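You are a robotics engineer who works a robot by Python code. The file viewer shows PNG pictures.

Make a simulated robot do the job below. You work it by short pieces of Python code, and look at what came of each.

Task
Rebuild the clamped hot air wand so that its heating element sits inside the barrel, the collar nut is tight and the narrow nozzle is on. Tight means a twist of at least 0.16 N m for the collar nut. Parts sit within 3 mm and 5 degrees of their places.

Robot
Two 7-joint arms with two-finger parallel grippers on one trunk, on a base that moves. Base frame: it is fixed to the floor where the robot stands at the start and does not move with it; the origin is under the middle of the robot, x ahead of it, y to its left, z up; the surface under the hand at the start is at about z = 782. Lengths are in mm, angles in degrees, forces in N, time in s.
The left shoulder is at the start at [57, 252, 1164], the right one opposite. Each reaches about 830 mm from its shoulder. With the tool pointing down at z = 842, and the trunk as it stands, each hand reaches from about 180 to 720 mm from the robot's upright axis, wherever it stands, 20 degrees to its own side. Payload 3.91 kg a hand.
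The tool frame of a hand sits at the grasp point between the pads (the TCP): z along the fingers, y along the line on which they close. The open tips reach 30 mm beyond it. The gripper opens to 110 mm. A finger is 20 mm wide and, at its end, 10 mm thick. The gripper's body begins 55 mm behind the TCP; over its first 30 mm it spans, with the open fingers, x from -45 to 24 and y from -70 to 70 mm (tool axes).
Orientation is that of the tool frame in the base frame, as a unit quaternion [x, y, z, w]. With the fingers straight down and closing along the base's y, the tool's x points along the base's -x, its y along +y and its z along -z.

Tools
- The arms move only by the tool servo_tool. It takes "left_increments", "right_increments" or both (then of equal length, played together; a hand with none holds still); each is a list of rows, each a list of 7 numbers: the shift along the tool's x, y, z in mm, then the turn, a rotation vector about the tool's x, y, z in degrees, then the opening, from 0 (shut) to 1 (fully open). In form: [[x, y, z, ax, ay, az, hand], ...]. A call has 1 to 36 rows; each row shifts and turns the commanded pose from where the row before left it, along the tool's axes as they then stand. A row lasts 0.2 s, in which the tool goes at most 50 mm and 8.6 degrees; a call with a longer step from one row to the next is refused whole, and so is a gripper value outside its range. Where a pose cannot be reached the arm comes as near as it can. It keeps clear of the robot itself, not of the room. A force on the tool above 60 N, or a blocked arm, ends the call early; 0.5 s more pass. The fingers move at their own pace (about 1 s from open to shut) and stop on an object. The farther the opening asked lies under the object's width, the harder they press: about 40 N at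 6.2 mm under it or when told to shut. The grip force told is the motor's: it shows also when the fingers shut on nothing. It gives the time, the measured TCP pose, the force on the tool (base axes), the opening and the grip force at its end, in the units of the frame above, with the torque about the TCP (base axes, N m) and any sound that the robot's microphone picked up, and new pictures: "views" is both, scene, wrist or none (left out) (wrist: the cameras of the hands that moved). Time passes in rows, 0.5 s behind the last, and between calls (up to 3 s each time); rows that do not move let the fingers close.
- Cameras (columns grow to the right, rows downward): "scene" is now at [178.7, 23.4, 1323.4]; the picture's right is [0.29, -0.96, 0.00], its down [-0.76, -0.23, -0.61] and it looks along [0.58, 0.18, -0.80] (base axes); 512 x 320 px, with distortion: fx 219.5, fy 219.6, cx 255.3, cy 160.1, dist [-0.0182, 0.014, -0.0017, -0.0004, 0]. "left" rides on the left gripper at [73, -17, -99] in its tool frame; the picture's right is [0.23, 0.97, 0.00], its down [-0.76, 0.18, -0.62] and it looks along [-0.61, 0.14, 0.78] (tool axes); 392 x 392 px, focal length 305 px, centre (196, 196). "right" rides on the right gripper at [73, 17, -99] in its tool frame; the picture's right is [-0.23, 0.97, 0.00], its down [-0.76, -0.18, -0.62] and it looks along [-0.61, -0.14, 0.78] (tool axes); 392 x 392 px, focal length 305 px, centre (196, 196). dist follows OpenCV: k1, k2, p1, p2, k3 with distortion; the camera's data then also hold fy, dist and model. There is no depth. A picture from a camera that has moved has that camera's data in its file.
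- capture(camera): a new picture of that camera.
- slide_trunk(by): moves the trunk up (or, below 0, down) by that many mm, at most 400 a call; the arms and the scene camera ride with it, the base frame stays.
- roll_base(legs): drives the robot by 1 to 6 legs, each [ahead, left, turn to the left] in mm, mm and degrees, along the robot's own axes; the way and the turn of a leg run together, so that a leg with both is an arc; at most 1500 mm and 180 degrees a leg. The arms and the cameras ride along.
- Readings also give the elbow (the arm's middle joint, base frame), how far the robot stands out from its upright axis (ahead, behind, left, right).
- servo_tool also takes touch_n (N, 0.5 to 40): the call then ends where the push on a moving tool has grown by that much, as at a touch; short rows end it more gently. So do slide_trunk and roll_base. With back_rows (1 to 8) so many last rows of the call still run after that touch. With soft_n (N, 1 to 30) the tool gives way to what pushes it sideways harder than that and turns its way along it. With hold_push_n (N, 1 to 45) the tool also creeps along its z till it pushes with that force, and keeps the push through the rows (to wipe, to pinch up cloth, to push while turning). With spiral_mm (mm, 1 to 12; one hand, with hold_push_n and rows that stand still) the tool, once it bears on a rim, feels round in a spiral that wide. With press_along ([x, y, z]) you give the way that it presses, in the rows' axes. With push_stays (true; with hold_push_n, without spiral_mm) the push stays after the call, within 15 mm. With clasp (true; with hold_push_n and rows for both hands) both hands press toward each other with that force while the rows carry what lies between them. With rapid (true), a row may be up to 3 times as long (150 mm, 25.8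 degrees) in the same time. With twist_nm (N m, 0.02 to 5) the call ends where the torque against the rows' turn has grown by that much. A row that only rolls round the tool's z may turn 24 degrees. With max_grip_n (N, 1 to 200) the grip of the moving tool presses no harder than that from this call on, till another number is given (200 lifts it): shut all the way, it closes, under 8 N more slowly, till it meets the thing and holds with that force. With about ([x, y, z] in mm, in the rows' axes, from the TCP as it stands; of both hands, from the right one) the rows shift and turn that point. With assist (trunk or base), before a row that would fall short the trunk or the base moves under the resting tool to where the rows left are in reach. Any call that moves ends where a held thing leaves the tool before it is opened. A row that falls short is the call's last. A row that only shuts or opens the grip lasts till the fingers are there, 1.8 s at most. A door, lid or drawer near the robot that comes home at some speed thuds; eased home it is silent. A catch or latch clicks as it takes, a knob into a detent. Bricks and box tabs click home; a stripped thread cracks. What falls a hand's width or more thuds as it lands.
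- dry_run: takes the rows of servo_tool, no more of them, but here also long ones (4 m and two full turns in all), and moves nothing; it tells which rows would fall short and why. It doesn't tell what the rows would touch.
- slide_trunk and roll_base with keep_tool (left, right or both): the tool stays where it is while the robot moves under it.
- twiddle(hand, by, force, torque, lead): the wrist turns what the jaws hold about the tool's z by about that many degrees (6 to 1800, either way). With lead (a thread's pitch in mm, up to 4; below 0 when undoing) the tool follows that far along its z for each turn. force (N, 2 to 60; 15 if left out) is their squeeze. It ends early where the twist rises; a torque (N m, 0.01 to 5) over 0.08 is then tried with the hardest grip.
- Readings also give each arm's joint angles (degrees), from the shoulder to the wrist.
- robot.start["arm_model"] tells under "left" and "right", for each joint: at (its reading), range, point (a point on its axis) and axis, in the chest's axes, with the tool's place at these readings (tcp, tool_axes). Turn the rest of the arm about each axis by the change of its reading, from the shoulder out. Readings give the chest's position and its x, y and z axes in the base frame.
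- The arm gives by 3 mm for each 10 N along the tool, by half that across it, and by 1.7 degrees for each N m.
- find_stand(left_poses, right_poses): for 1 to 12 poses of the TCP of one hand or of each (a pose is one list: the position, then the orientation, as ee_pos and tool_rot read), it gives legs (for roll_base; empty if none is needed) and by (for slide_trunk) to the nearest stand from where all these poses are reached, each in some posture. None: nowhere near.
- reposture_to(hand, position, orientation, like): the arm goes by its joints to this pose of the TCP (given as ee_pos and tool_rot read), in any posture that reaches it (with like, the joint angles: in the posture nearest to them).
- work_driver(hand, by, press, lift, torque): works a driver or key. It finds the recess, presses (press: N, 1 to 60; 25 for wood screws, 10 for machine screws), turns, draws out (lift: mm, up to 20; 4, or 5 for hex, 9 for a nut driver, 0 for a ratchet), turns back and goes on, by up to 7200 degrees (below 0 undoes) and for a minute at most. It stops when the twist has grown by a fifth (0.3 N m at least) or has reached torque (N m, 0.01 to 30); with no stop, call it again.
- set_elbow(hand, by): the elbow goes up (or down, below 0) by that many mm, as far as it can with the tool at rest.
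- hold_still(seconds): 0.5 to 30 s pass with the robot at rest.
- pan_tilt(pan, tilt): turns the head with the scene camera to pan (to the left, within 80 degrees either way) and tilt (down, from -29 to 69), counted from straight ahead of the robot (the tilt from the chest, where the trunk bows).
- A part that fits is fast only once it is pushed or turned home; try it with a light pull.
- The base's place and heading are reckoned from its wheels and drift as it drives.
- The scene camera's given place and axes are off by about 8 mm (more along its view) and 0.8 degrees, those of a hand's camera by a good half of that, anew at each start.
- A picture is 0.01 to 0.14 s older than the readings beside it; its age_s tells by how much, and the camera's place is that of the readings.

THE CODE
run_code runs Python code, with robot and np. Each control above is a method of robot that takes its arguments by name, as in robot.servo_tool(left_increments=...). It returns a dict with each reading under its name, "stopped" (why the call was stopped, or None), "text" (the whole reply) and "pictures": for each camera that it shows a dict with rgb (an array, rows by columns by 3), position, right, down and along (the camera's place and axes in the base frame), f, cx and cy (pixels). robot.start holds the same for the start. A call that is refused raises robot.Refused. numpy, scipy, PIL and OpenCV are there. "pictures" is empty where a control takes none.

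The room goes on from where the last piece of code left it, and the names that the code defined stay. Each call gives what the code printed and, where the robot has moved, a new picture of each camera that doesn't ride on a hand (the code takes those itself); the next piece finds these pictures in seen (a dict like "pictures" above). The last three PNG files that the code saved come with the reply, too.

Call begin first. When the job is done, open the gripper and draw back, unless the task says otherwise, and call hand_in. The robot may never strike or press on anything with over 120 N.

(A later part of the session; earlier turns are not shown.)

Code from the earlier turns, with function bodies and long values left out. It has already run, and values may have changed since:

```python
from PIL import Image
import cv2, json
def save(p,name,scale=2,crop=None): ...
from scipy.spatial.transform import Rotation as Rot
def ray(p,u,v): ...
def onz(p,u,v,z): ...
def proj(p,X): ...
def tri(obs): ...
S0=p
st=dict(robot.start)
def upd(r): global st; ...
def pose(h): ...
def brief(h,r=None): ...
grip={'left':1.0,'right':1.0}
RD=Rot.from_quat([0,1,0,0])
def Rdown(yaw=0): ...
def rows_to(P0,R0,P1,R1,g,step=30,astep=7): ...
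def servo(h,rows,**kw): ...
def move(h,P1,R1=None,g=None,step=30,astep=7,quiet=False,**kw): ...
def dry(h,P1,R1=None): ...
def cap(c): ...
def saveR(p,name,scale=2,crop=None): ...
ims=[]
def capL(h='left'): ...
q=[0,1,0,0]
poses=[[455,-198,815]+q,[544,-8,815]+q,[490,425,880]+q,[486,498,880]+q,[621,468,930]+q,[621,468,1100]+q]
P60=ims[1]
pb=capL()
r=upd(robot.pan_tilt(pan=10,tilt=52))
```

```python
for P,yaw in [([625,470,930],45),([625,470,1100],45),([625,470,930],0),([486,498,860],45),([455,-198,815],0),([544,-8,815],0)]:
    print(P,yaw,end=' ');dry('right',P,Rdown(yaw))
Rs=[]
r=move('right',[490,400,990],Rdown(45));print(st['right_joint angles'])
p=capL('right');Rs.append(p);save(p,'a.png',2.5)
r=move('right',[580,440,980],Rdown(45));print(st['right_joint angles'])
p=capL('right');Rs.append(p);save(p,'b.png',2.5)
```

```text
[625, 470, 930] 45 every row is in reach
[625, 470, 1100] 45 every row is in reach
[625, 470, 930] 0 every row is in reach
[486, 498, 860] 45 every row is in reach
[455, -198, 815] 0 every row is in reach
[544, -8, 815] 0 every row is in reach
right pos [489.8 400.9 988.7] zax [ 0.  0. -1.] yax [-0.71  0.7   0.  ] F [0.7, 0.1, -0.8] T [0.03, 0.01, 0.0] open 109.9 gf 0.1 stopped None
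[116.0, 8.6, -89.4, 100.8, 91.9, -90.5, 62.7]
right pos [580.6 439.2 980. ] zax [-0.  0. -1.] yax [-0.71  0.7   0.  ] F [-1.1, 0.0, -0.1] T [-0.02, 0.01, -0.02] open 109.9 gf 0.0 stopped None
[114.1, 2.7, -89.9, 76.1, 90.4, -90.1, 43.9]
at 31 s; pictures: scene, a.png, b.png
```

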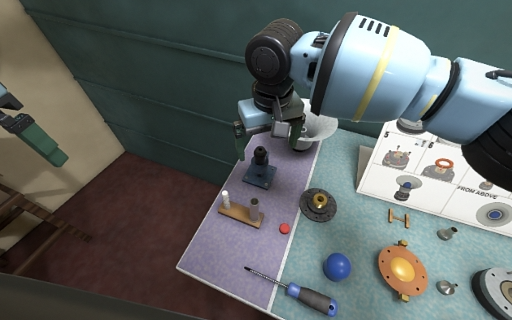

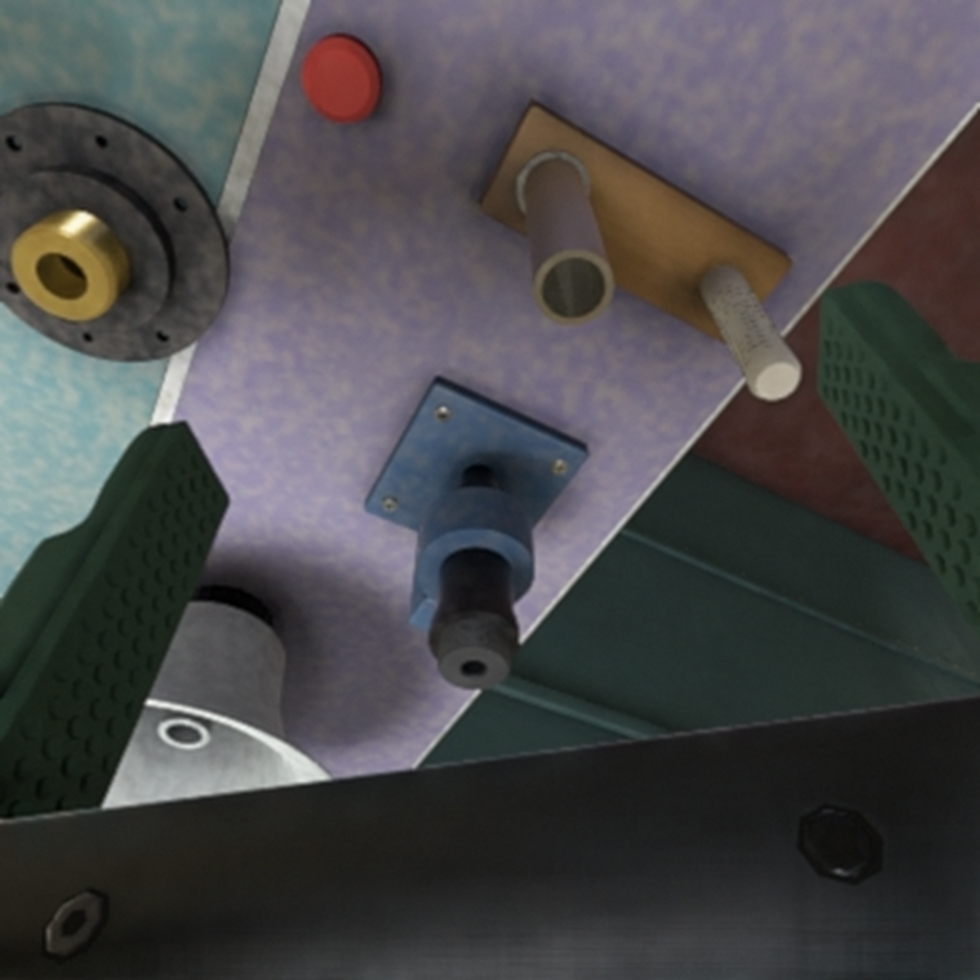

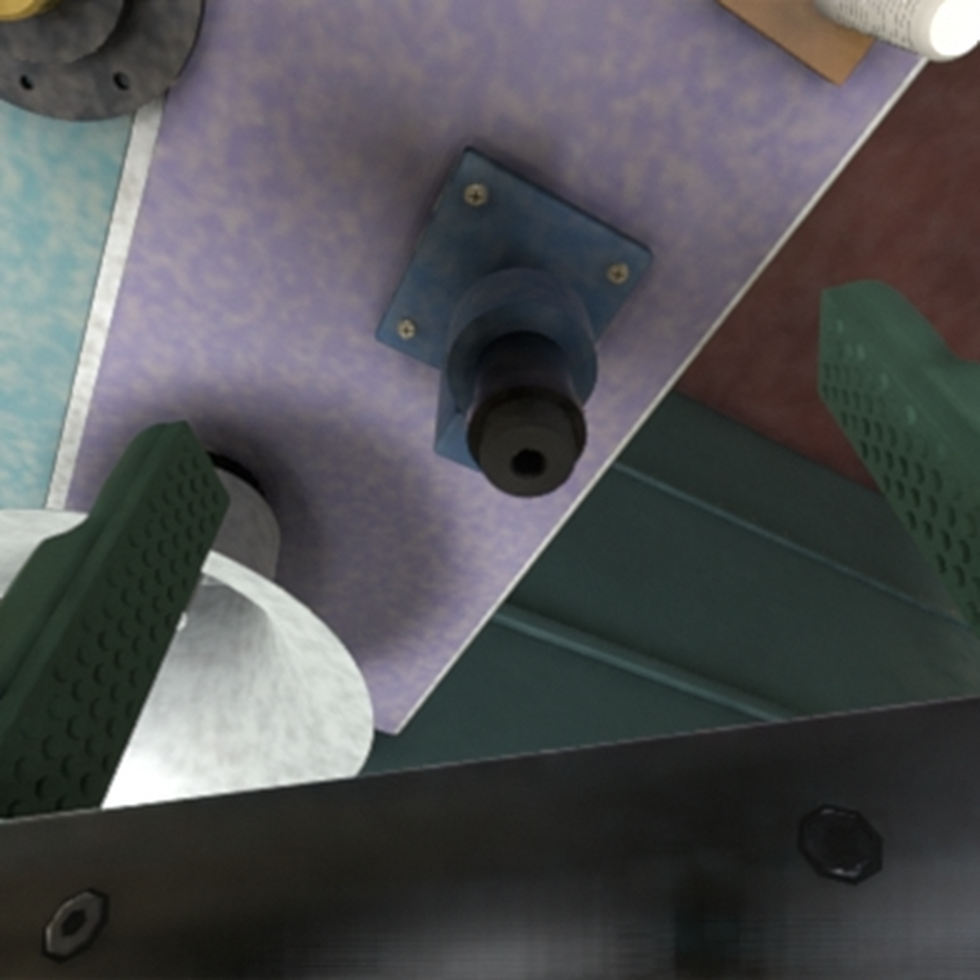

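```python
for i,(P,yaw) in enumerate([([560,410,985],100),([610,450,985],165),([510,500,985],-20)]):
    r=move('right',P,Rdown(yaw));print(st['right_joint angles'])
    r=upd(robot.hold_still(seconds=0.5))
    p=capL('right');Rs.append(p);save(p,f'c{i}.png',2.5)
```

```text
right pos [559.7 408.8 985.9] zax [ 0.  0. -1.] yax [-0.98 -0.17 -0.  ] F [-0.7, 0.2, 0.1] T [-0.04, -0.01, 0.01] open 109.9 gf 0.0 stopped None
[115.3, 8.3, -89.9, 87.6, 91.2, -90.3, -5.0]
right pos [608.6 450.6 985.5] zax [-0.01 -0.01 -1.  ] yax [-0.26 -0.97  0.01] F [-0.6, 0.4, -0.8] T [0.02, -0.03, -0.01] open 109.9 gf 0.0 stopped None
[114.4, -0.8, -88.9, 66.0, 90.2, -91.4, -82.5]
right pos [555.1 478.  983.8] zax [ 0.   -0.01 -1.  ] yax [ 0.99 -0.11  0.  ] F [0.4, 0.0, -0.1] T [0.04, 0.03, 0.01] open 109.9 gf 0.0 stopped None
[116.2, -4.5, -91.2, 71.0, 92.5, -89.7, -172.7]
at 40 s; pictures: scene, c0.png, c1.png, c2.png
```

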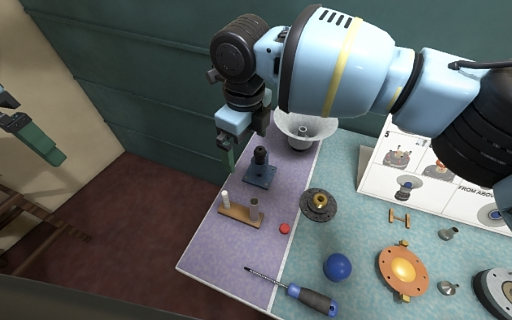

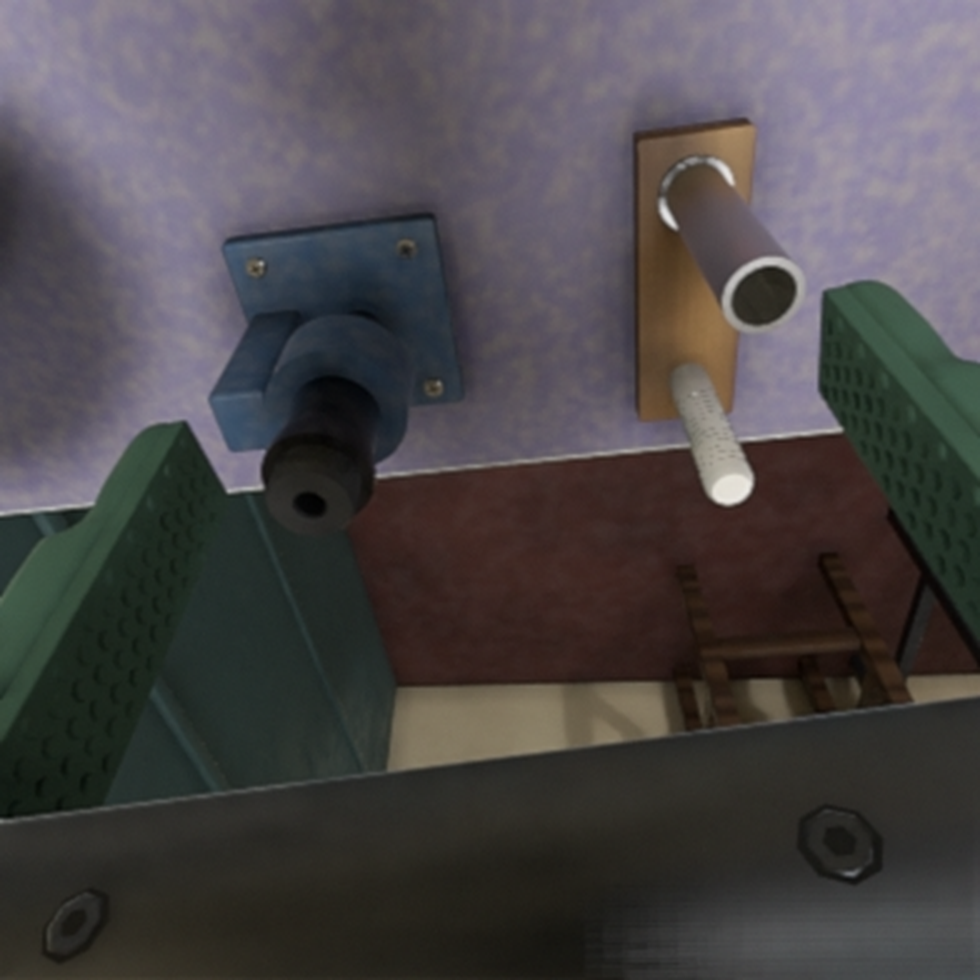

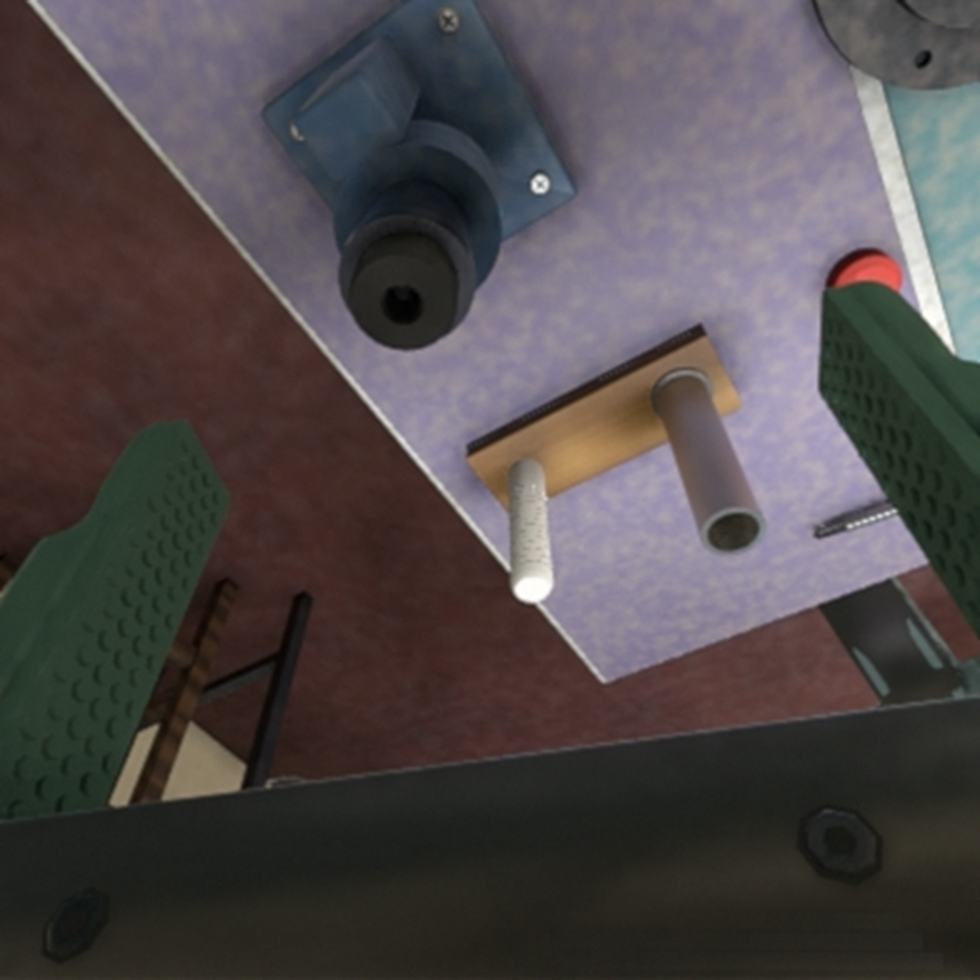

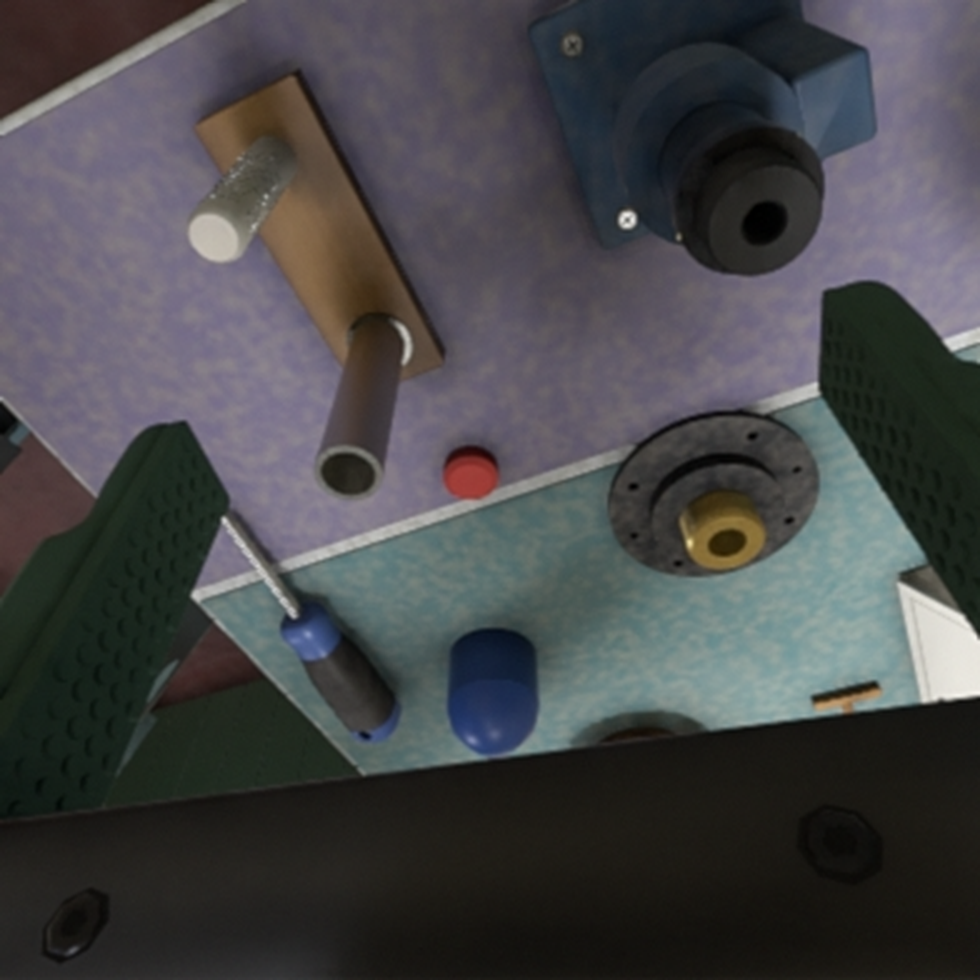

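```python
r=move('right',[560,450,990],Rdown(150));
r=move('right',[540,470,990],Rdown(50));
r=move('right',[490,480,985],Rdown(-15));print(st['right_joint angles'])
r=upd(robot.hold_still(seconds=0.5))
p=capL('right');Rs.append(p);save(p,'c3.png',2.5)
```

```text
right pos [560.7 448.6 990.6] zax [-0.01  0.   -1.  ] yax [-0.51 -0.86  0.  ] F [-0.5, 0.3, -0.8] T [-0.01, -0.02, -0.01] open 109.9 gf 0.1 stopped None
right pos [539.  471.3 990.3] zax [ 0.01 -0.   -1.  ] yax [-0.77  0.64 -0.01] F [-0.5, 0.0, 0.5] T [0.03, -0.03, 0.04] open 109.9 gf 0.0 stopped None
right pos [490.8 480.3 986.6] zax [-0.01 -0.   -1.  ] yax [ 0.26  0.97 -0.  ] F [-0.1, -0.7, 0.1] T [0.01, -0.02, 0.01] open 109.9 gf 0.1 stopped None
[122.7, -5.4, -97.7, 82.1, 100.2, -82.9, 116.9]
at 50 s; pictures: scene, c3.png
```

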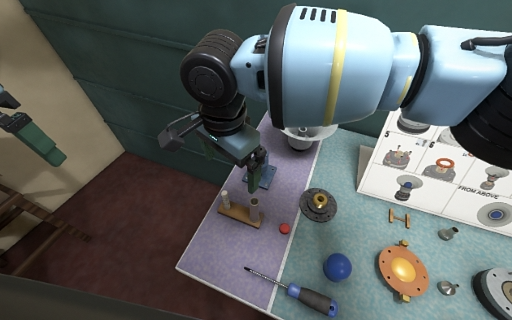

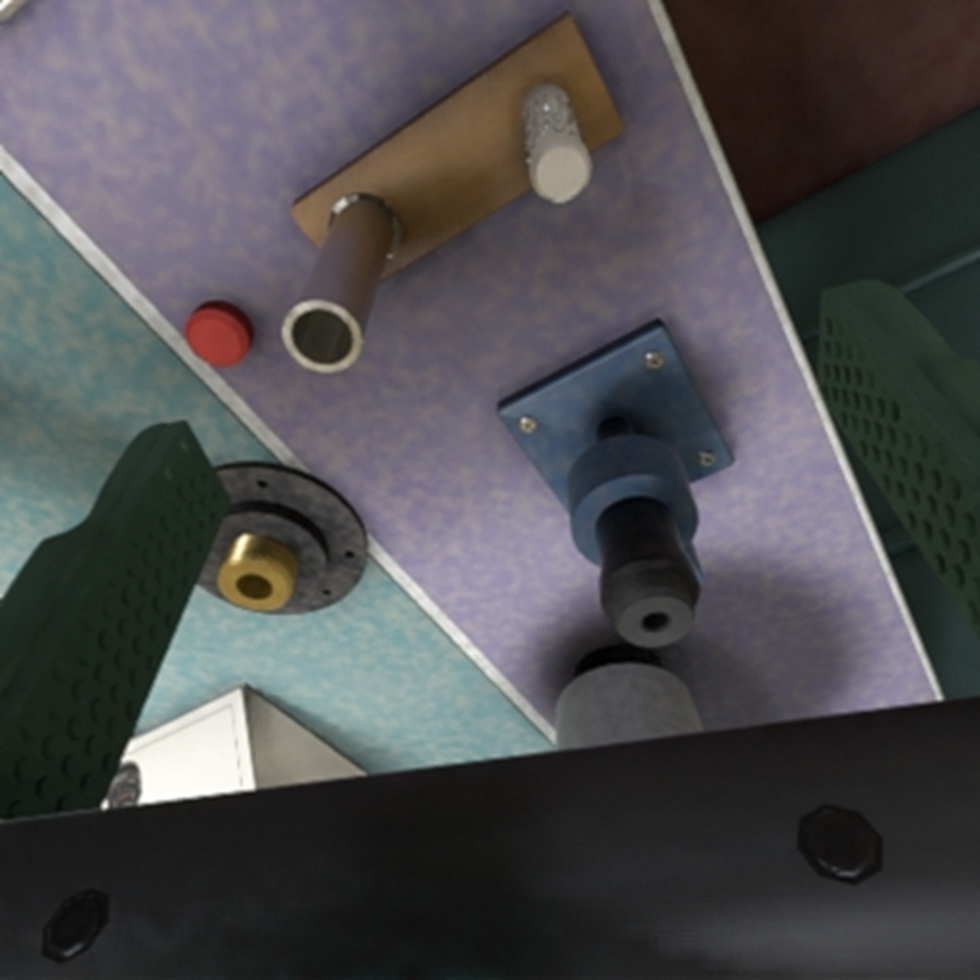

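```python
from scipy.optimize import least_squares
obsR=[dict(s1=(443,413),s2=(560,467),s3=(390,505),hole=(473,667),bar=(573,287),el=(776,380)),
dict(s1=(476,195),s2=(618,273),s3=(406,329),hole=(529,463)),
dict(s1=(406,249),s2=(433,387),s3=(256,268),hole=(310,504),bar=(763,294),el=(731,487)),
dict(s1=(540,184),s3=(449,20),hole=(402,304),bar=(733,531),el=(532,588)),
dict(s1=(627,219),s2=(572,45),hole=(764,222),bar=(349,472),el=(214,238)),
dict(s1=(527,425),s2=(654,360),hole=(655,623),bar=(322,336),el=(561,174))]
for p in Rs:
    M=np.stack([p['right'],p['down'],p['along']],1)
    print(p['R'].inv().apply(p['position']-p['P']), Rot.from_matrix(p['R'].as_matrix().T@M).as_rotvec(degrees=True))
def corr(p,c):
    q=dict(p);M=np.stack([p['right'],p['down'],p['along']],1)
    q['position']=p['position']+p['R'].apply(c[:3])
    M=M@Rot.from_rotvec(np.radians(c[3:6])).as_matrix()
    q['right'],q['down'],q['along']=M.T
    return q
names=['s1','s2','s3','hole','bar','el']
X0=[tri([(Rs[i],o[n][0]/2.5,o[n][1]/2.5) for i,o in enumerate(obsR) if n in o]) for n in names]
for n,x in zip(names,X0):print(n,x)
def res(x):
    c=x[:6];out=[]
    for p,o in zip(Rs,obsR):
        q=corr(p,c)
        for n,uv in o.items():
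            k=names.index(n)
            out+=list(proj(q,x[6+3*k:9+3*k])[0]-np.array(uv)/2.5)
    return np.array(out+list(c[:3]/5*0.5)+list(c[3:]/0.5*0.5))
sol=least_squares(res,np.r_[np.zeros(6),np.ravel([x[0] for x in X0])])
cR=sol.x[:6];print(cR,np.std(sol.fun));PT={n:sol.x[6+3*k:9+3*k] for k,n in enumerate(names)};print(PT)
print(np.sqrt(np.diag(np.linalg.inv(sol.jac.T@sol.jac)))*np.std(sol.fun))
print(sol.fun)
```

```text
[ 72.85  16.84 -98.5 ] [-27.54 -34.64  98.65]
[ 73.2   17.64 -99.3 ] [-27.38 -34.68  98.75]
[ 74.04  18.25 -98.52] [-27.38 -34.42  98.63]
[ 73.35  15.6  -97.37] [-27.49 -34.34  98.7 ]
[ 72.41  16.78 -99.85] [-27.33 -34.54  98.74]
[ 74.28  17.62 -98.05] [-27.46 -34.64  98.82]
s1 (array([593.79, 440.73, 802.64]), [0.82, 1.62, 2.06, 1.02, 2.13, 2.09])
s2 (array([589.91, 501.62, 802.83]), [0.96, 1.46, 2.33, 2.22, 1.78])
s3 (array([651.72, 444.35, 803.16]), [1.73, 1.05, 1.63, 1.29])
hole (array([616.35, 472.81, 913.4 ]), [0.39, 1.65, 1.79, 1.37, 1.84, 1.92])
bar (array([487.73, 425.27, 890.52]), [1.08, 2.34, 1.08, 1.47, 2.62])
el (array([482.7 , 502.1 , 877.85]), [0.84, 2.35, 0.91, 1.37, 2.72])
[-0.23 -1.94  1.41  0.13  0.09 -0.19] 0.7452933626737012
{'s1': array([594.16, 440.4 , 800.45]), 's2': array([589.92, 500.9 , 800.73]), 's3': array([652.97, 444.46, 800.77]), 'hole': array([616.52, 472.49, 911.82]), 'bar': array([488.03, 424.94, 888.75]), 'el': array([482.84, 501.84, 876.24])}
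[0.91 0.76 7.14 0.24 0.18 0.18 0.37 0.33 7.54 0.46 0.48 7.55 0.65 0.54 7.63 0.36 0.33 7.27 0.36 0.36 7.29 0.44 0.4  7.32]
[ 0.18 -0.43  0.16 -1.   -0.12 -0.9   0.65 -0.3   0.66 -1.25  0.98 -0.63 -0.36  0.3  -0.44  0.21  0.09  0.21 -0.67  0.12  0.27  1.28  0.31  1.15 -0.04  1.13
  0.2   1.38 -0.89  1.95 -0.76  1.65  0.97 -0.46  0.55 -0.43  0.97 -0.19  0.62 -0.67  0.55 -0.01  0.11 -0.71  0.2  -0.52  0.4  -0.84  0.52 -0.73  0.75 -1.13
 -0.76 -0.01 -1.03  0.39 -0.99 -0.15 -1.53  0.62 -1.69  0.27 -0.02 -0.19  0.14  0.13  0.09 -0.19]
at 50 s; pictures: none, as the robot has not moved
```

```python
def Rt(yaw,pitch):
    return Rot.from_euler('z',yaw,degrees=True)*Rot.from_euler('y',-pitch,degrees=True)*RD
def snap(h='right',wait=True):
    if wait: upd(robot.hold_still(seconds=0.5))
    return capL(h)
r=move('right',[540,400,990],Rdown(60))
dry('right',[580,385,940],Rt(75,35))
r=move('right',[580,385,940],Rt(75,35));print(st['right_joint angles'])
p=snap();Rs.append(p);save(p,'d0.png',2.5)
r=move('right',[500,350,940],Rt(85,35));print(st['right_joint angles'])
p=snap();Rs.append(p);save(p,'d1.png',2.5)
```

```text
right pos [538.9 399.3 990.7] zax [-0.  0. -1.] yax [-0.87  0.5   0.  ] F [-0.6, -0.1, 0.3] T [0.03, -0.05, 0.0] open 109.9 gf 0.0 stopped None
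every row is in reach
right pos [579.9 384.7 939.1] zax [ 0.15  0.55 -0.82] yax [-0.96  0.26 -0.01] F [-0.7, 0.7, -0.4] T [-0.03, 0.01, 0.01] open 109.9 gf 0.1 stopped None
[109.1, 30.1, -96.4, 110.7, 66.5, -51.6, 28.6]
right pos [500.8 350.  941.1] zax [ 0.05  0.57 -0.82] yax [-1.    0.09  0.  ] F [0.6, 0.4, 0.3] T [0.01, 0.0, -0.02] open 109.9 gf 0.1 stopped None
[108.9, 36.0, -97.6, 126.2, 64.6, -51.9, 27.9]
at 56 s; pictures: scene, d0.png, d1.png
```

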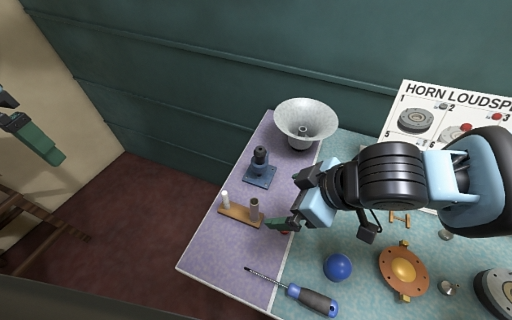

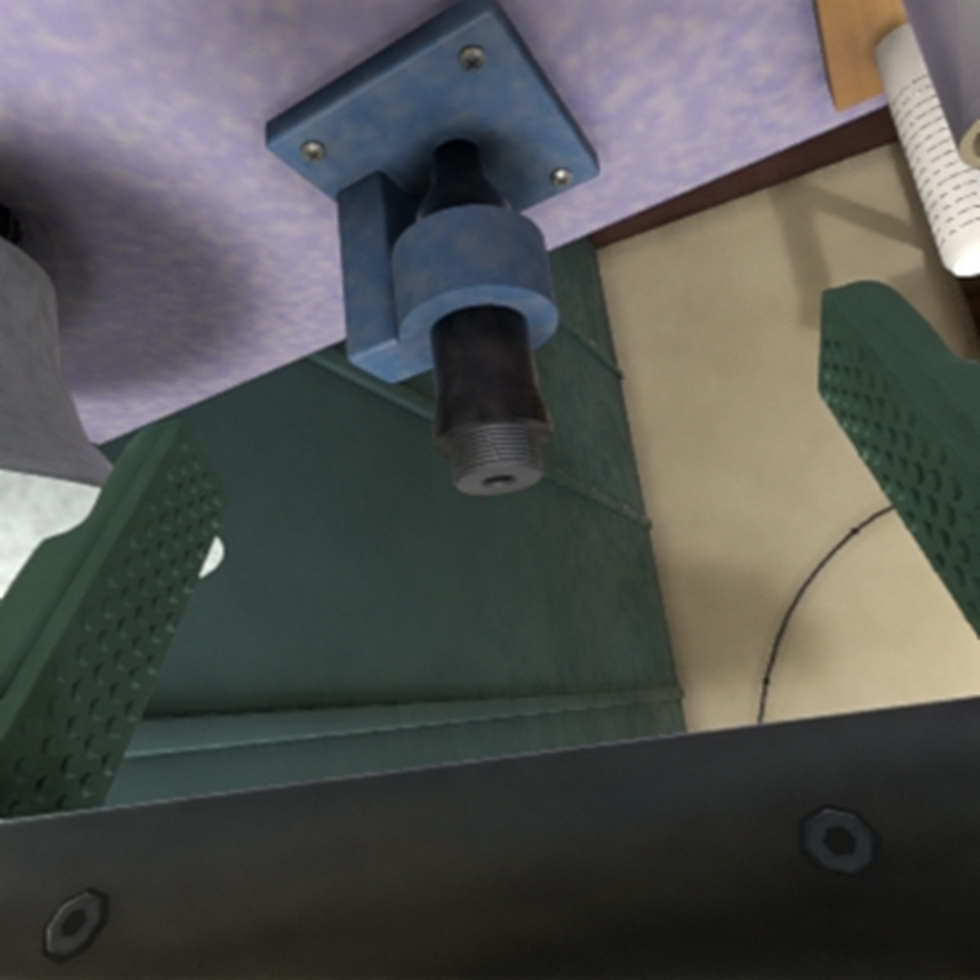

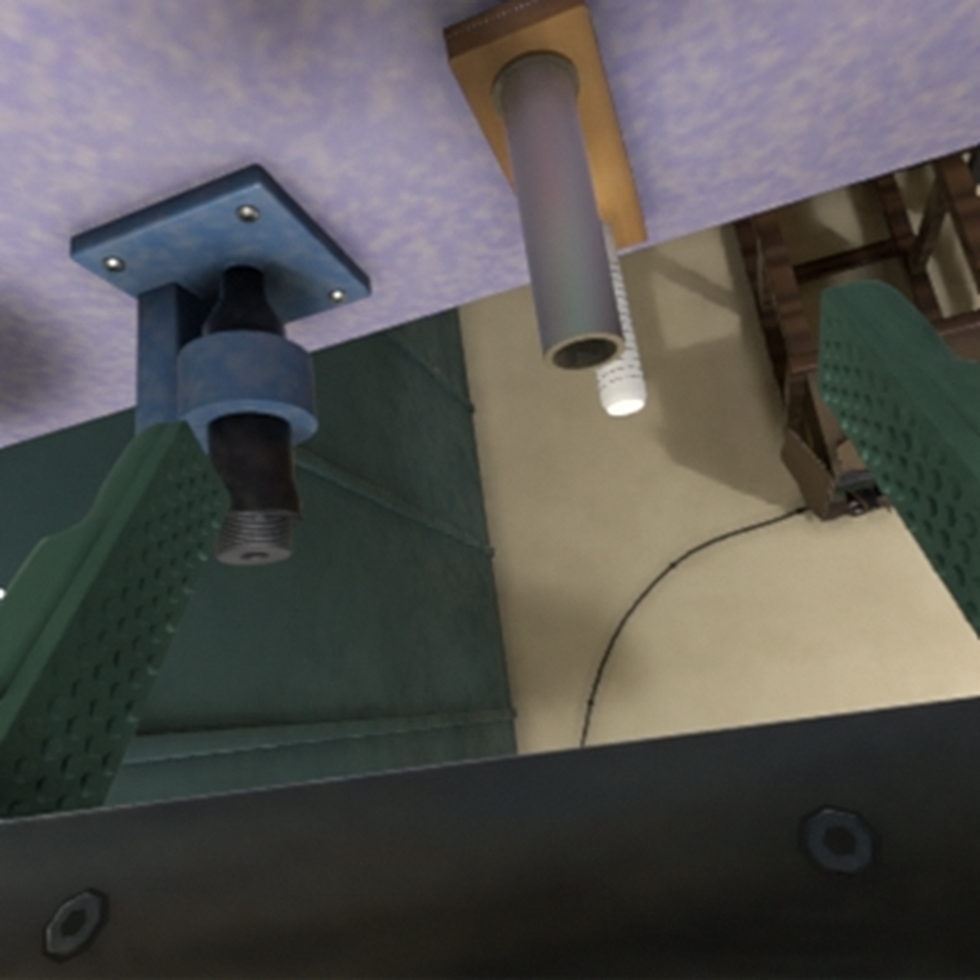

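```python
obsR=obsR[:6]+[dict(s1=(472,58),s2=(561,177),s3=(314,151),hole=(499,481)),
 dict(s1=(248,213),s2=(338,296),s3=(114,264),hole=(256,555),bar=(586,351),el=(625,406))]
sol=least_squares(res,sol.x)
cR=sol.x[:6];print(cR,np.std(sol.fun));PT={n:sol.x[6+3*k:9+3*k] for k,n in enumerate(names)};print(PT)
print(np.sqrt(np.diag(np.linalg.inv(sol.jac.T@sol.jac)))*np.std(sol.fun))
print(sol.fun)
def dia(p,X,px): 
    q=corr(p,cR);d=(X-q['position']);return px/2.5/305*(d@q['along'])
def onaxis(p,xy,u,v):
    o,d=ray(p,u,v);t=((np.array(xy[:2])-o[:2])@d[:2])/(d[:2]@d[:2]);X=o+t*d
    return X[2],np.linalg.norm(X[:2]-np.array(xy[:2]))
print('stub dia',dia(Rs[6],PT['hole'],90),'hole',dia(Rs[6],PT['hole'],30),'bar',dia(Rs[7],PT['bar'],78),'el',dia(Rs[7],PT['el'],47))
q7=corr(Rs[7],cR);q6=corr(Rs[6],cR)
print('bar foot',onaxis(q7,PT['bar'],535,85) if 0 else onaxis(q7,PT['bar'],535/2.5,85/2.5))
print('stub foot',onaxis(q6,PT['hole'],493/2.5,436/2.5))
print('rack',tri([(corr(Rs[2],cR),636/2.5,138/2.5),(q7,448/2.5,58/2.5),(corr(Rs[3],cR),703/2.5,335/2.5)]))
print('el foot',onaxis(corr(Rs[3],cR),PT['el'],526/2.5,472/2.5))
save(Rs[6],'z.png',10,(165,150,235,210))
```

```text
[-0.9  -3.03 11.59  0.25  0.34 -0.39] 0.7083717203632198
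{'s1': array([594.12, 440.6 , 790.26]), 's2': array([589.63, 500.96, 790.47]), 's3': array([652.78, 445.14, 790.17]), 'hole': array([616.08, 472.72, 902.1 ]), 'bar': array([488.31, 424.78, 879.  ]), 'el': array([482.8 , 501.34, 866.41])}
[0.69 0.6  0.97 0.16 0.14 0.12 0.28 0.29 0.69 0.31 0.4  0.8  0.47 0.41 0.78 0.28 0.26 0.62 0.26 0.29 0.63 0.32 0.32 0.66]
[-0.07 -0.47 -0.13 -1.03 -0.19 -1.03  0.53 -0.    0.64 -1.15  0.73 -0.56 -0.08  0.1  -0.27  0.03  0.55 -0.05  0.04 -0.09  0.28  1.11  0.23  1.    0.14  0.99
  0.39  1.46 -0.71  1.97 -0.71  1.63  0.98 -0.43  0.47 -0.22  1.41  0.11  0.67 -0.41  0.62  0.2   0.06 -0.9   0.23 -0.73  0.55 -1.06  0.48 -0.83  0.87 -1.42
 -0.95  0.   -1.28  0.38 -1.08  0.08 -1.52  0.67 -1.74  0.38 -0.52  0.19 -0.26  0.29 -0.9   0.26 -0.84 -0.23  0.4   0.07  0.43 -0.02  0.2   0.09 -0.07  0.01
 -0.25 -0.2   0.45 -0.04 -0.09 -0.3   1.16  0.25  0.34 -0.39]
stub dia 25.609665272110142 hole 8.53655509070338 bar 20.448700779652068 el 16.86809838748679
bar foot (np.float64(790.8555421162889), np.float64(0.37874201051185763))
stub foot (np.float64(888.5471128237713), np.float64(0.533399517206229))
rack (array([509.82, 406.89, 788.89]), [2.03, 0.62, 1.56])
el foot (np.float64(792.2989973116804), np.float64(0.1686402555569624))
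at 56 s; pictures: z.png
```

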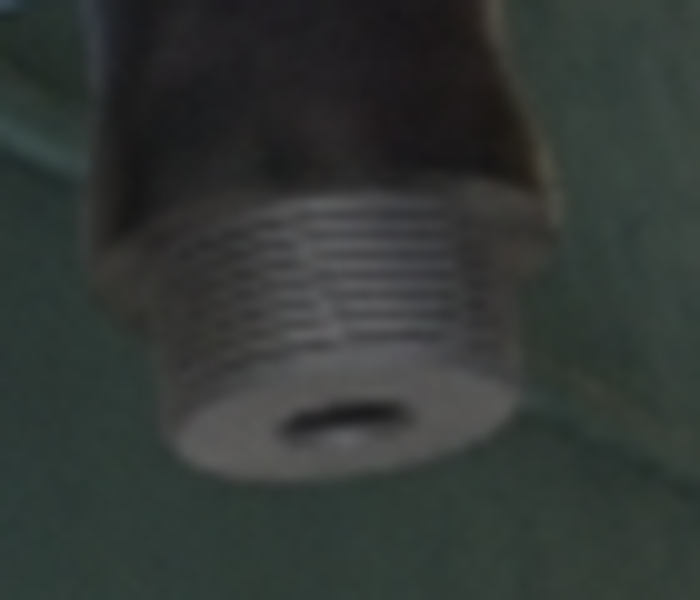

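```python
r=move('right',[480,250,1000],Rdown(40))
r=move('right',[450,-50,960],Rdown(-10))
Ns=[]
r=move('right',[420,-190,890],Rdown(0));print(st['right_joint angles'])
p=snap();Ns.append(p);save(p,'n0.png',2.5)
r=move('right',[430,-130,900],Rt(-60,0));print(st['right_joint angles'])
p=snap();Ns.append(p);save(p,'n1.png',2.5)
```

```text
right pos [480.5 251.3 999.4] zax [-0.01  0.01 -1.  ] yax [-0.64  0.77  0.01] F [0.5, -1.3, 0.0] T [-0.02, 0.02, -0.01] open 109.9 gf 0.1 stopped None
right pos [469.3 119.8 982.5] zax [-0. -0. -1.] yax [-0.32  0.95 -0.  ] F [0.0, 0.1, -0.8] T [-0.04, -0.02, -0.02] open 109.9 gf 0.0 stopped None
right pos [469.1 115.9 980.7] zax [ 0. -0. -1.] yax [-0.31  0.95 -0.  ] F [-0.6, -0.7, 0.5] T [0.03, 0.03, -0.04] open 109.9 gf 0.1 stopped None
[123.0, 61.8, -98.1, 144.0, 92.5, -86.6, 79.0]
right pos [469.8 112.4 980.7] zax [-0. -0. -1.] yax [-0.29  0.96 -0.  ] F [-0.1, 0.6, 0.2] T [-0.02, 0.01, -0.02] open 109.9 gf 0.1 stopped None
[122.8, 62.7, -98.2, 144.1, 92.2, -86.7, 79.9]
at 62 s; pictures: scene, n0.png, n1.png
```

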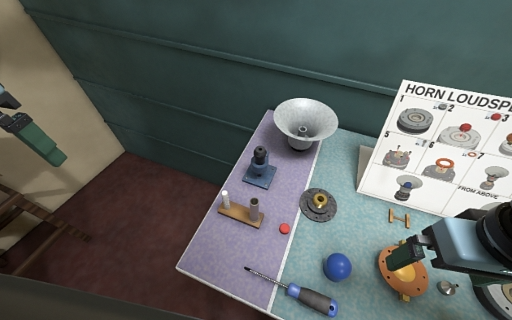

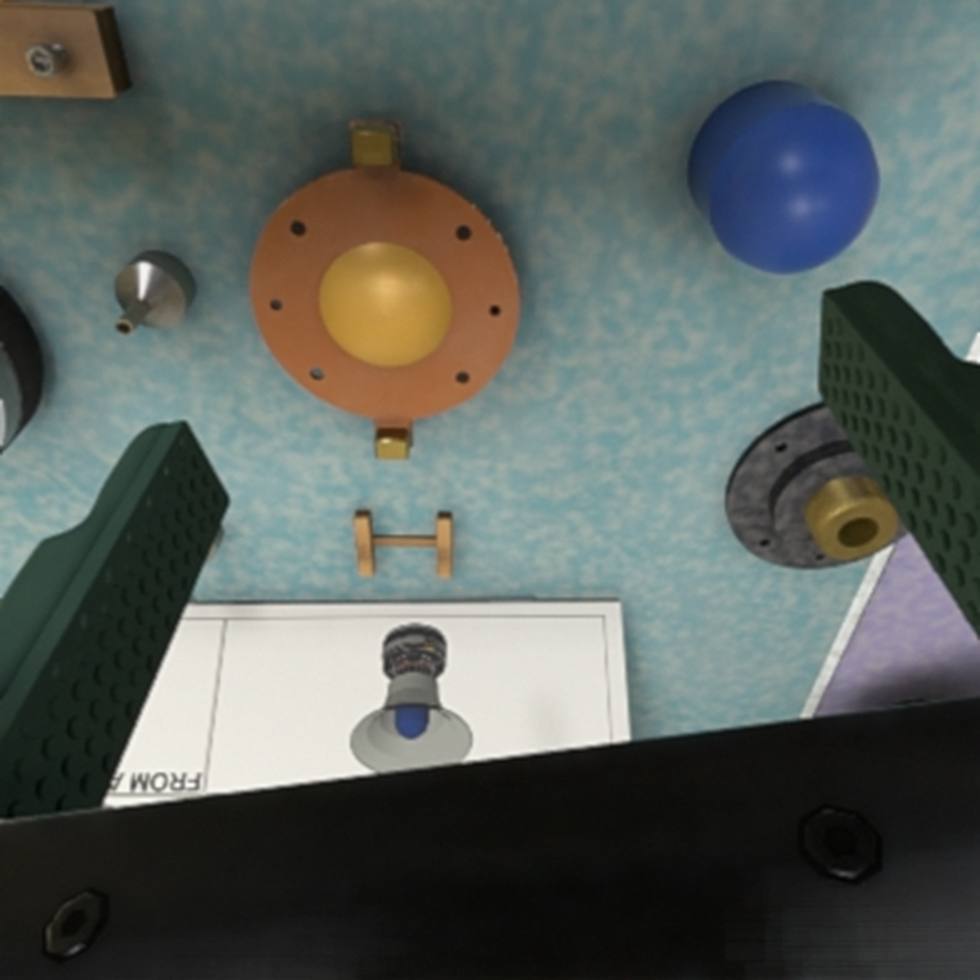

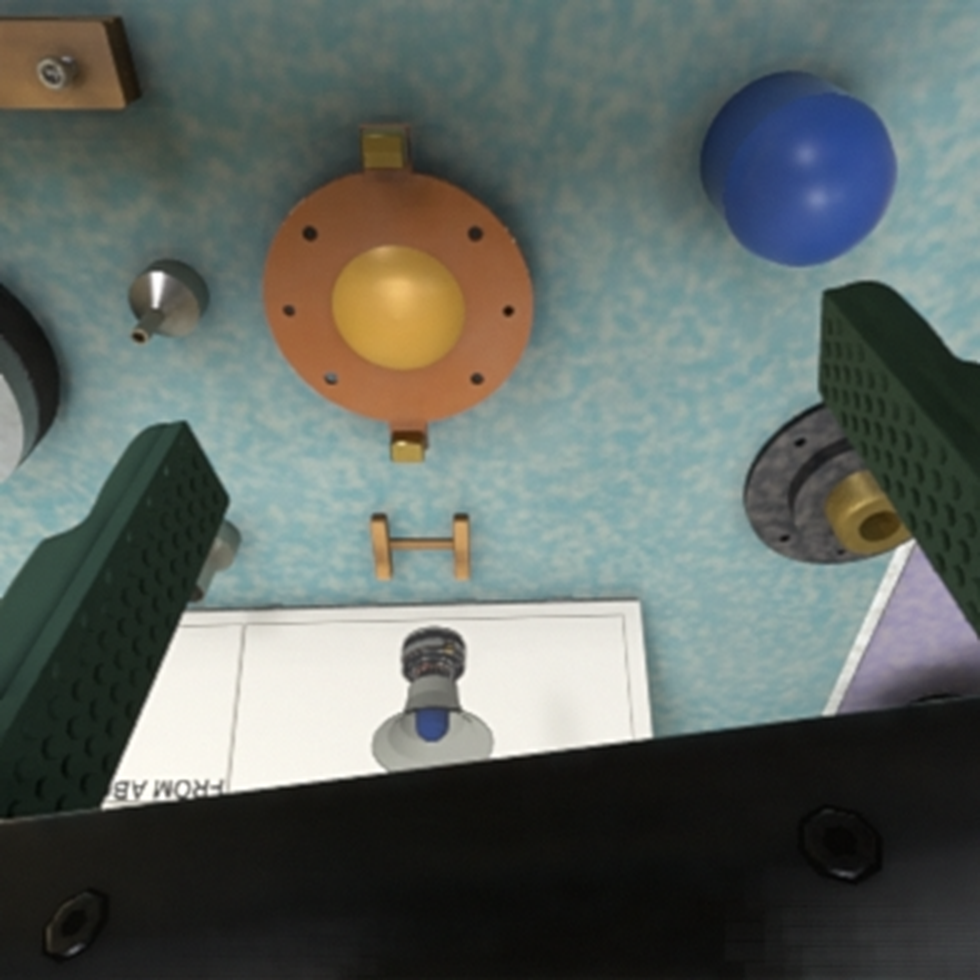

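```python
import re
KEYS=('clock','left_','right_','trunk travel','robot x','stands out','chest','head pan')
def extra(r):
    for l in r['text'].split('\n'):
        if not l.startswith(KEYS): print('   |',l)
class Short(Exception):pass
def move(h,P1,R1=None,g=None,step=30,astep=7,quiet=False,check=True,**kw):
    P0,R0=pose(h)
    if R1 is None:R1=R0
    if g is None:g=grip[h]
    rows=rows_to(P0,R0,P1,R1,g,step,astep)
    if check and len(rows)<=36 and (np.linalg.norm(np.array(P1)-P0)>25 or (R0.inv()*R1).magnitude()>0.2):
        t=robot.dry_run(**{h+'_increments':rows})['text']
        if 'every row is in reach' not in t: raise Short(t)
    while rows:
        r=servo(h,rows[:36],**kw);rows=rows[36:]
        if r['stopped']:break
    if not quiet: brief(h)
    if r['stopped'] or np.linalg.norm(pose(h)[0]-P1)>4: extra(r)
    return r
r=move('right',[545,40,930],Rdown(10));print(st['right_joint angles'])
r=move('right',[530,-100,920],Rdown(-30));print(st['right_joint angles'])
r=move('right',[450,-160,890],Rdown(-45));print(st['right_joint angles'])
Ns=[]
p=snap();Ns.append(p);save(p,'n0.png',2.5)
r=move('right',[450,-230,890],Rdown(30));print(st['right_joint angles'])
p=snap();Ns.append(p);save(p,'n1.png',2.5)
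```

```text
right pos [545.6  40.4 929.2] zax [-0.01  0.   -1.  ] yax [-0.17  0.98  0.  ] F [0.6, -0.5, 0.6] T [-0.03, 0.02, -0.03] open 109.9 gf 0.1 stopped None
[116.7, 74.3, -103.0, 130.7, 84.5, -81.9, 62.2]
right pos [ 528.6 -100.7  920.6] zax [ 0.    0.01 -1.  ] yax [0.5  0.87 0.01] F [0.3, 0.2, 0.1] T [0.0, 0.03, -0.01] open 109.9 gf 0.0 stopped None
[114.0, 99.4, -100.1, 129.1, 83.6, -81.6, 75.8]
right pos [ 452.  -160.   889.5] zax [ 0.   -0.01 -1.  ] yax [ 0.71  0.7  -0.  ] F [-0.2, -0.3, -0.1] T [0.04, 0.01, 0.0] open 109.9 gf 0.0 stopped None
[113.9, 117.6, -107.9, 134.9, 76.7, -77.4, 79.6]
right pos [ 449.4 -228.3  888. ] zax [-0.  0. -1.] yax [-0.5   0.86  0.  ] F [-0.1, 0.5, -0.8] T [-0.04, -0.01, -0.01] open 109.9 gf 0.0 stopped None
[107.6, 122.0, -103.3, 124.9, 81.8, -72.8, -10.7]
at 70 s; pictures: scene, n0.png, n1.png
```

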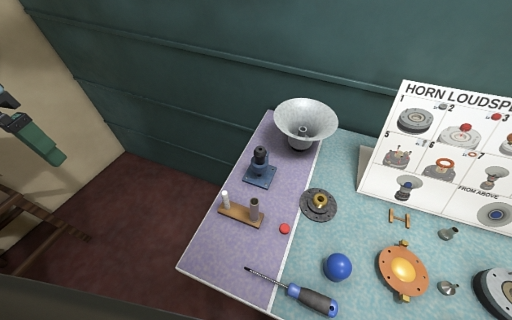

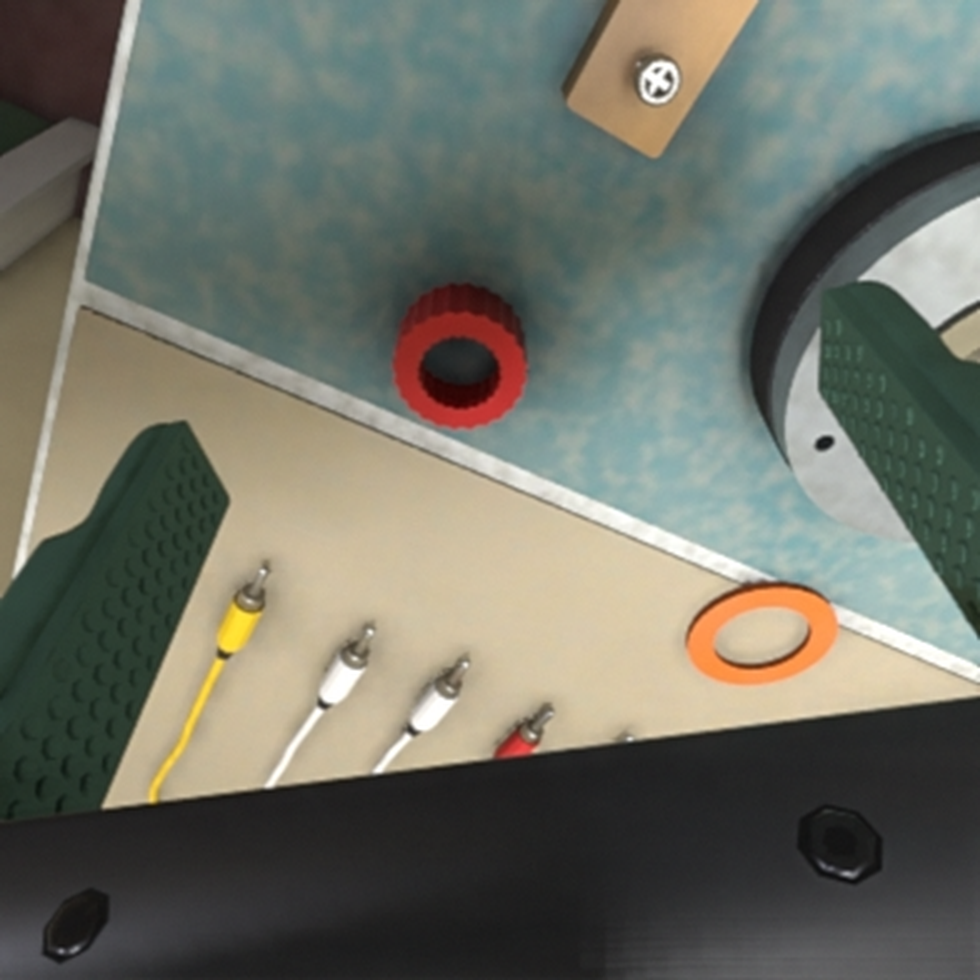

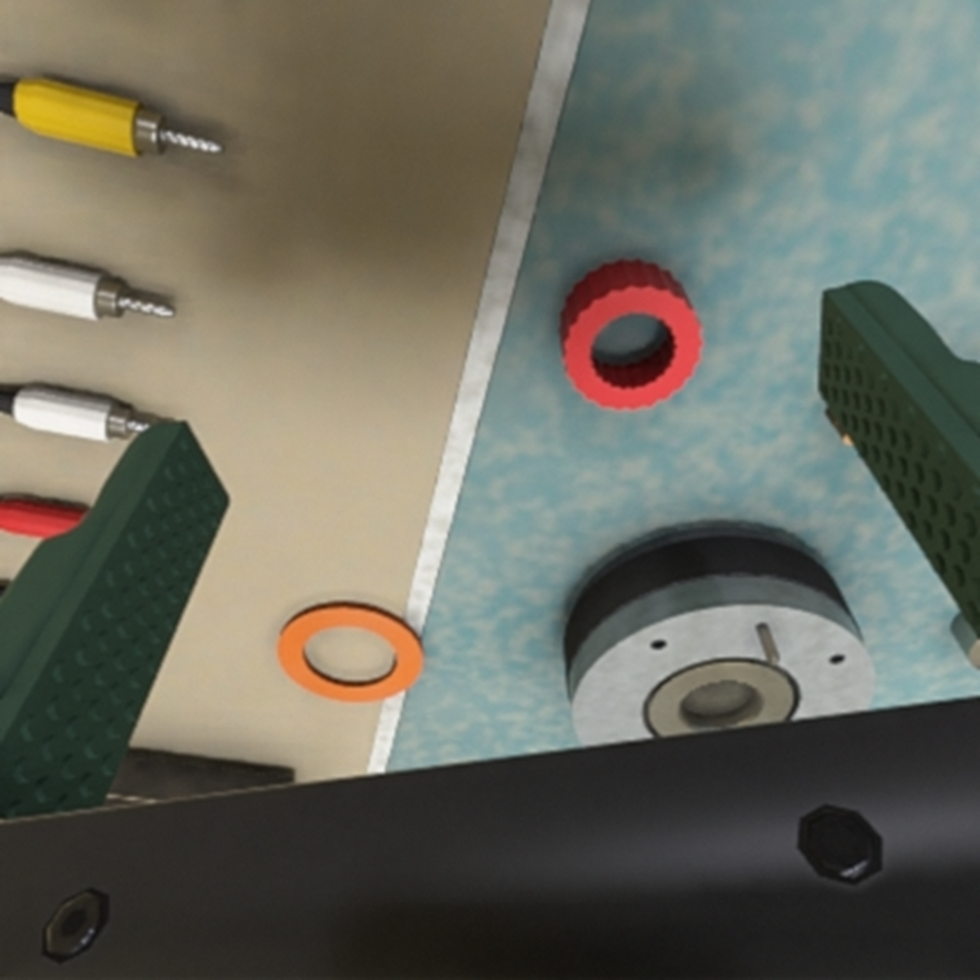

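```python
def C(p): return corr(p,cR)
def circ(c,r,n=60):
    t=np.linspace(0,2*np.pi,n);return np.array(c)+r*np.stack([np.cos(t),np.sin(t),0*t],1)
def overlay(p,circles,name,center=None,half=45,scale=10,cor=True,gamma=1.0):
    q=C(p) if cor else p
    if center is None: center=circles[0][0]
    u,v=proj(q,center)[0];u0=int(u-half);v0=int(v-half)
    rgb=(255*(p['rgb']/255.)**gamma).astype(np.uint8)
    im=np.array(Image.fromarray(rgb).crop((u0,v0,u0+2*half,v0+2*half)).resize((2*half*scale,)*2,Image.BICUBIC))
    for c,rr in circles:
        uv=(proj(q,circ(c,rr))-[u0,v0])*scale
        for a in uv: cv2.circle(im,(int(a[0]),int(a[1])),1,(0,255,0),-1)
    if name: Image.fromarray(im).save(name)
    return im
nut,e=tri([(C(Ns[0]),460/2.5,369/2.5),(C(Ns[1]),632/2.5,348/2.5)]);print(nut,e)
print(dia(Ns[0],nut,132),dia(Ns[0],nut,80))
ims=[overlay(p,[(nut,18),(nut,10.75),([nut[0],nut[1],782],18)],None,half=40,scale=8,gamma=0.7) for p in Ns]
Image.fromarray(np.hstack(ims)).save('o.png')
```

```text
[ 458.26 -189.75  793.37] [1.43, 1.43]
35.82620274033966 21.712850145660404
at 70 s; pictures: o.png
```

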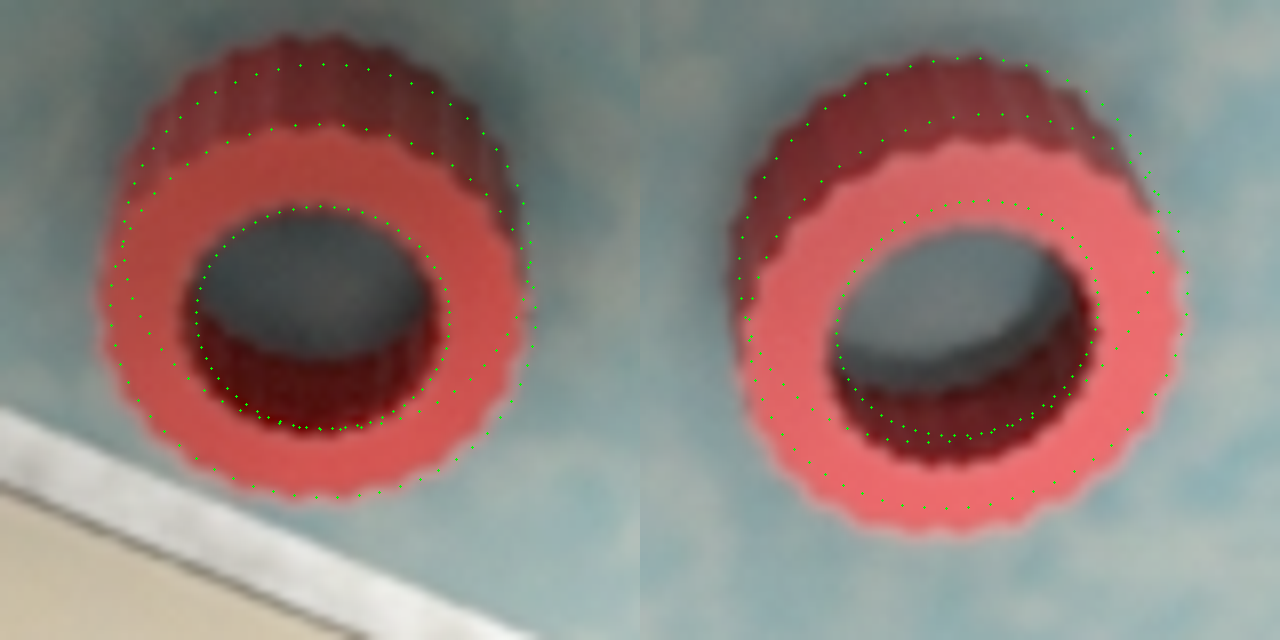

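```python
for i in range(3):
    r=robot.capture(camera='right');print(r.get('right_ee_pos'),r['pictures']['right']['position'],r['pictures']['right']['along'].tolist())
    r=upd(robot.hold_still(seconds=0.5));print(r['right_ee_pos'],r['right_tool_rot'])
r=move('right',[500,-150,900],Rdown(20))
Zs=[]
r=move('right',[530,-50,900],Rdown(60));print(st['right_joint angles'])
p=snap();Zs.append(p);save(p,'n0.png',2.5)
r=move('right',[530,20,900],Rdown(-30));print(st['right_joint angles'])
p=snap();Zs.append(p);save(p,'n1.png',2.5)
```

```text
None [ 377.1 -252.3  987.6] [0.5966, 0.18, -0.7821]
[449.4, -228.0, 888.1] [-0.259, 0.966, 0.0, 0.0]
None [ 377.1 -252.2  987.6] [0.5967, 0.1799, -0.782]
[449.4, -228.0, 888.1] [-0.259, 0.966, 0.001, 0.0]
None [ 377.1 -252.2  987.6] [0.5967, 0.1799, -0.782]
[449.4, -228.0, 888.1] [-0.259, 0.966, 0.001, 0.0]
right pos [ 499.5 -152.3  901.5] zax [-0. -0. -1.] yax [-0.34  0.94 -0.  ] F [-0.9, 0.0, 0.5] T [-0.02, 0.0, -0.01] open 109.9 gf 0.1 stopped None
right pos [531.5 -49.4 899. ] zax [ 0.01  0.   -1.  ] yax [-0.87  0.5  -0.  ] F [1.1, 0.5, 0.1] T [0.01, 0.03, 0.0] open 109.9 gf 0.2 stopped None
[106.8, 91.0, -97.6, 131.6, 79.8, -78.4, -2.8]
right pos [528.5  21.8 901.1] zax [-0.01  0.   -1.  ] yax [ 0.5   0.87 -0.  ] F [-0.8, -0.2, -0.2] T [-0.02, 0.0, 0.0] open 109.9 gf 0.0 stopped None
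[110.9, 78.8, -102.5, 133.3, 79.3, -79.2, 100.9]
at 78 s; pictures: scene, n0.png, n1.png
```

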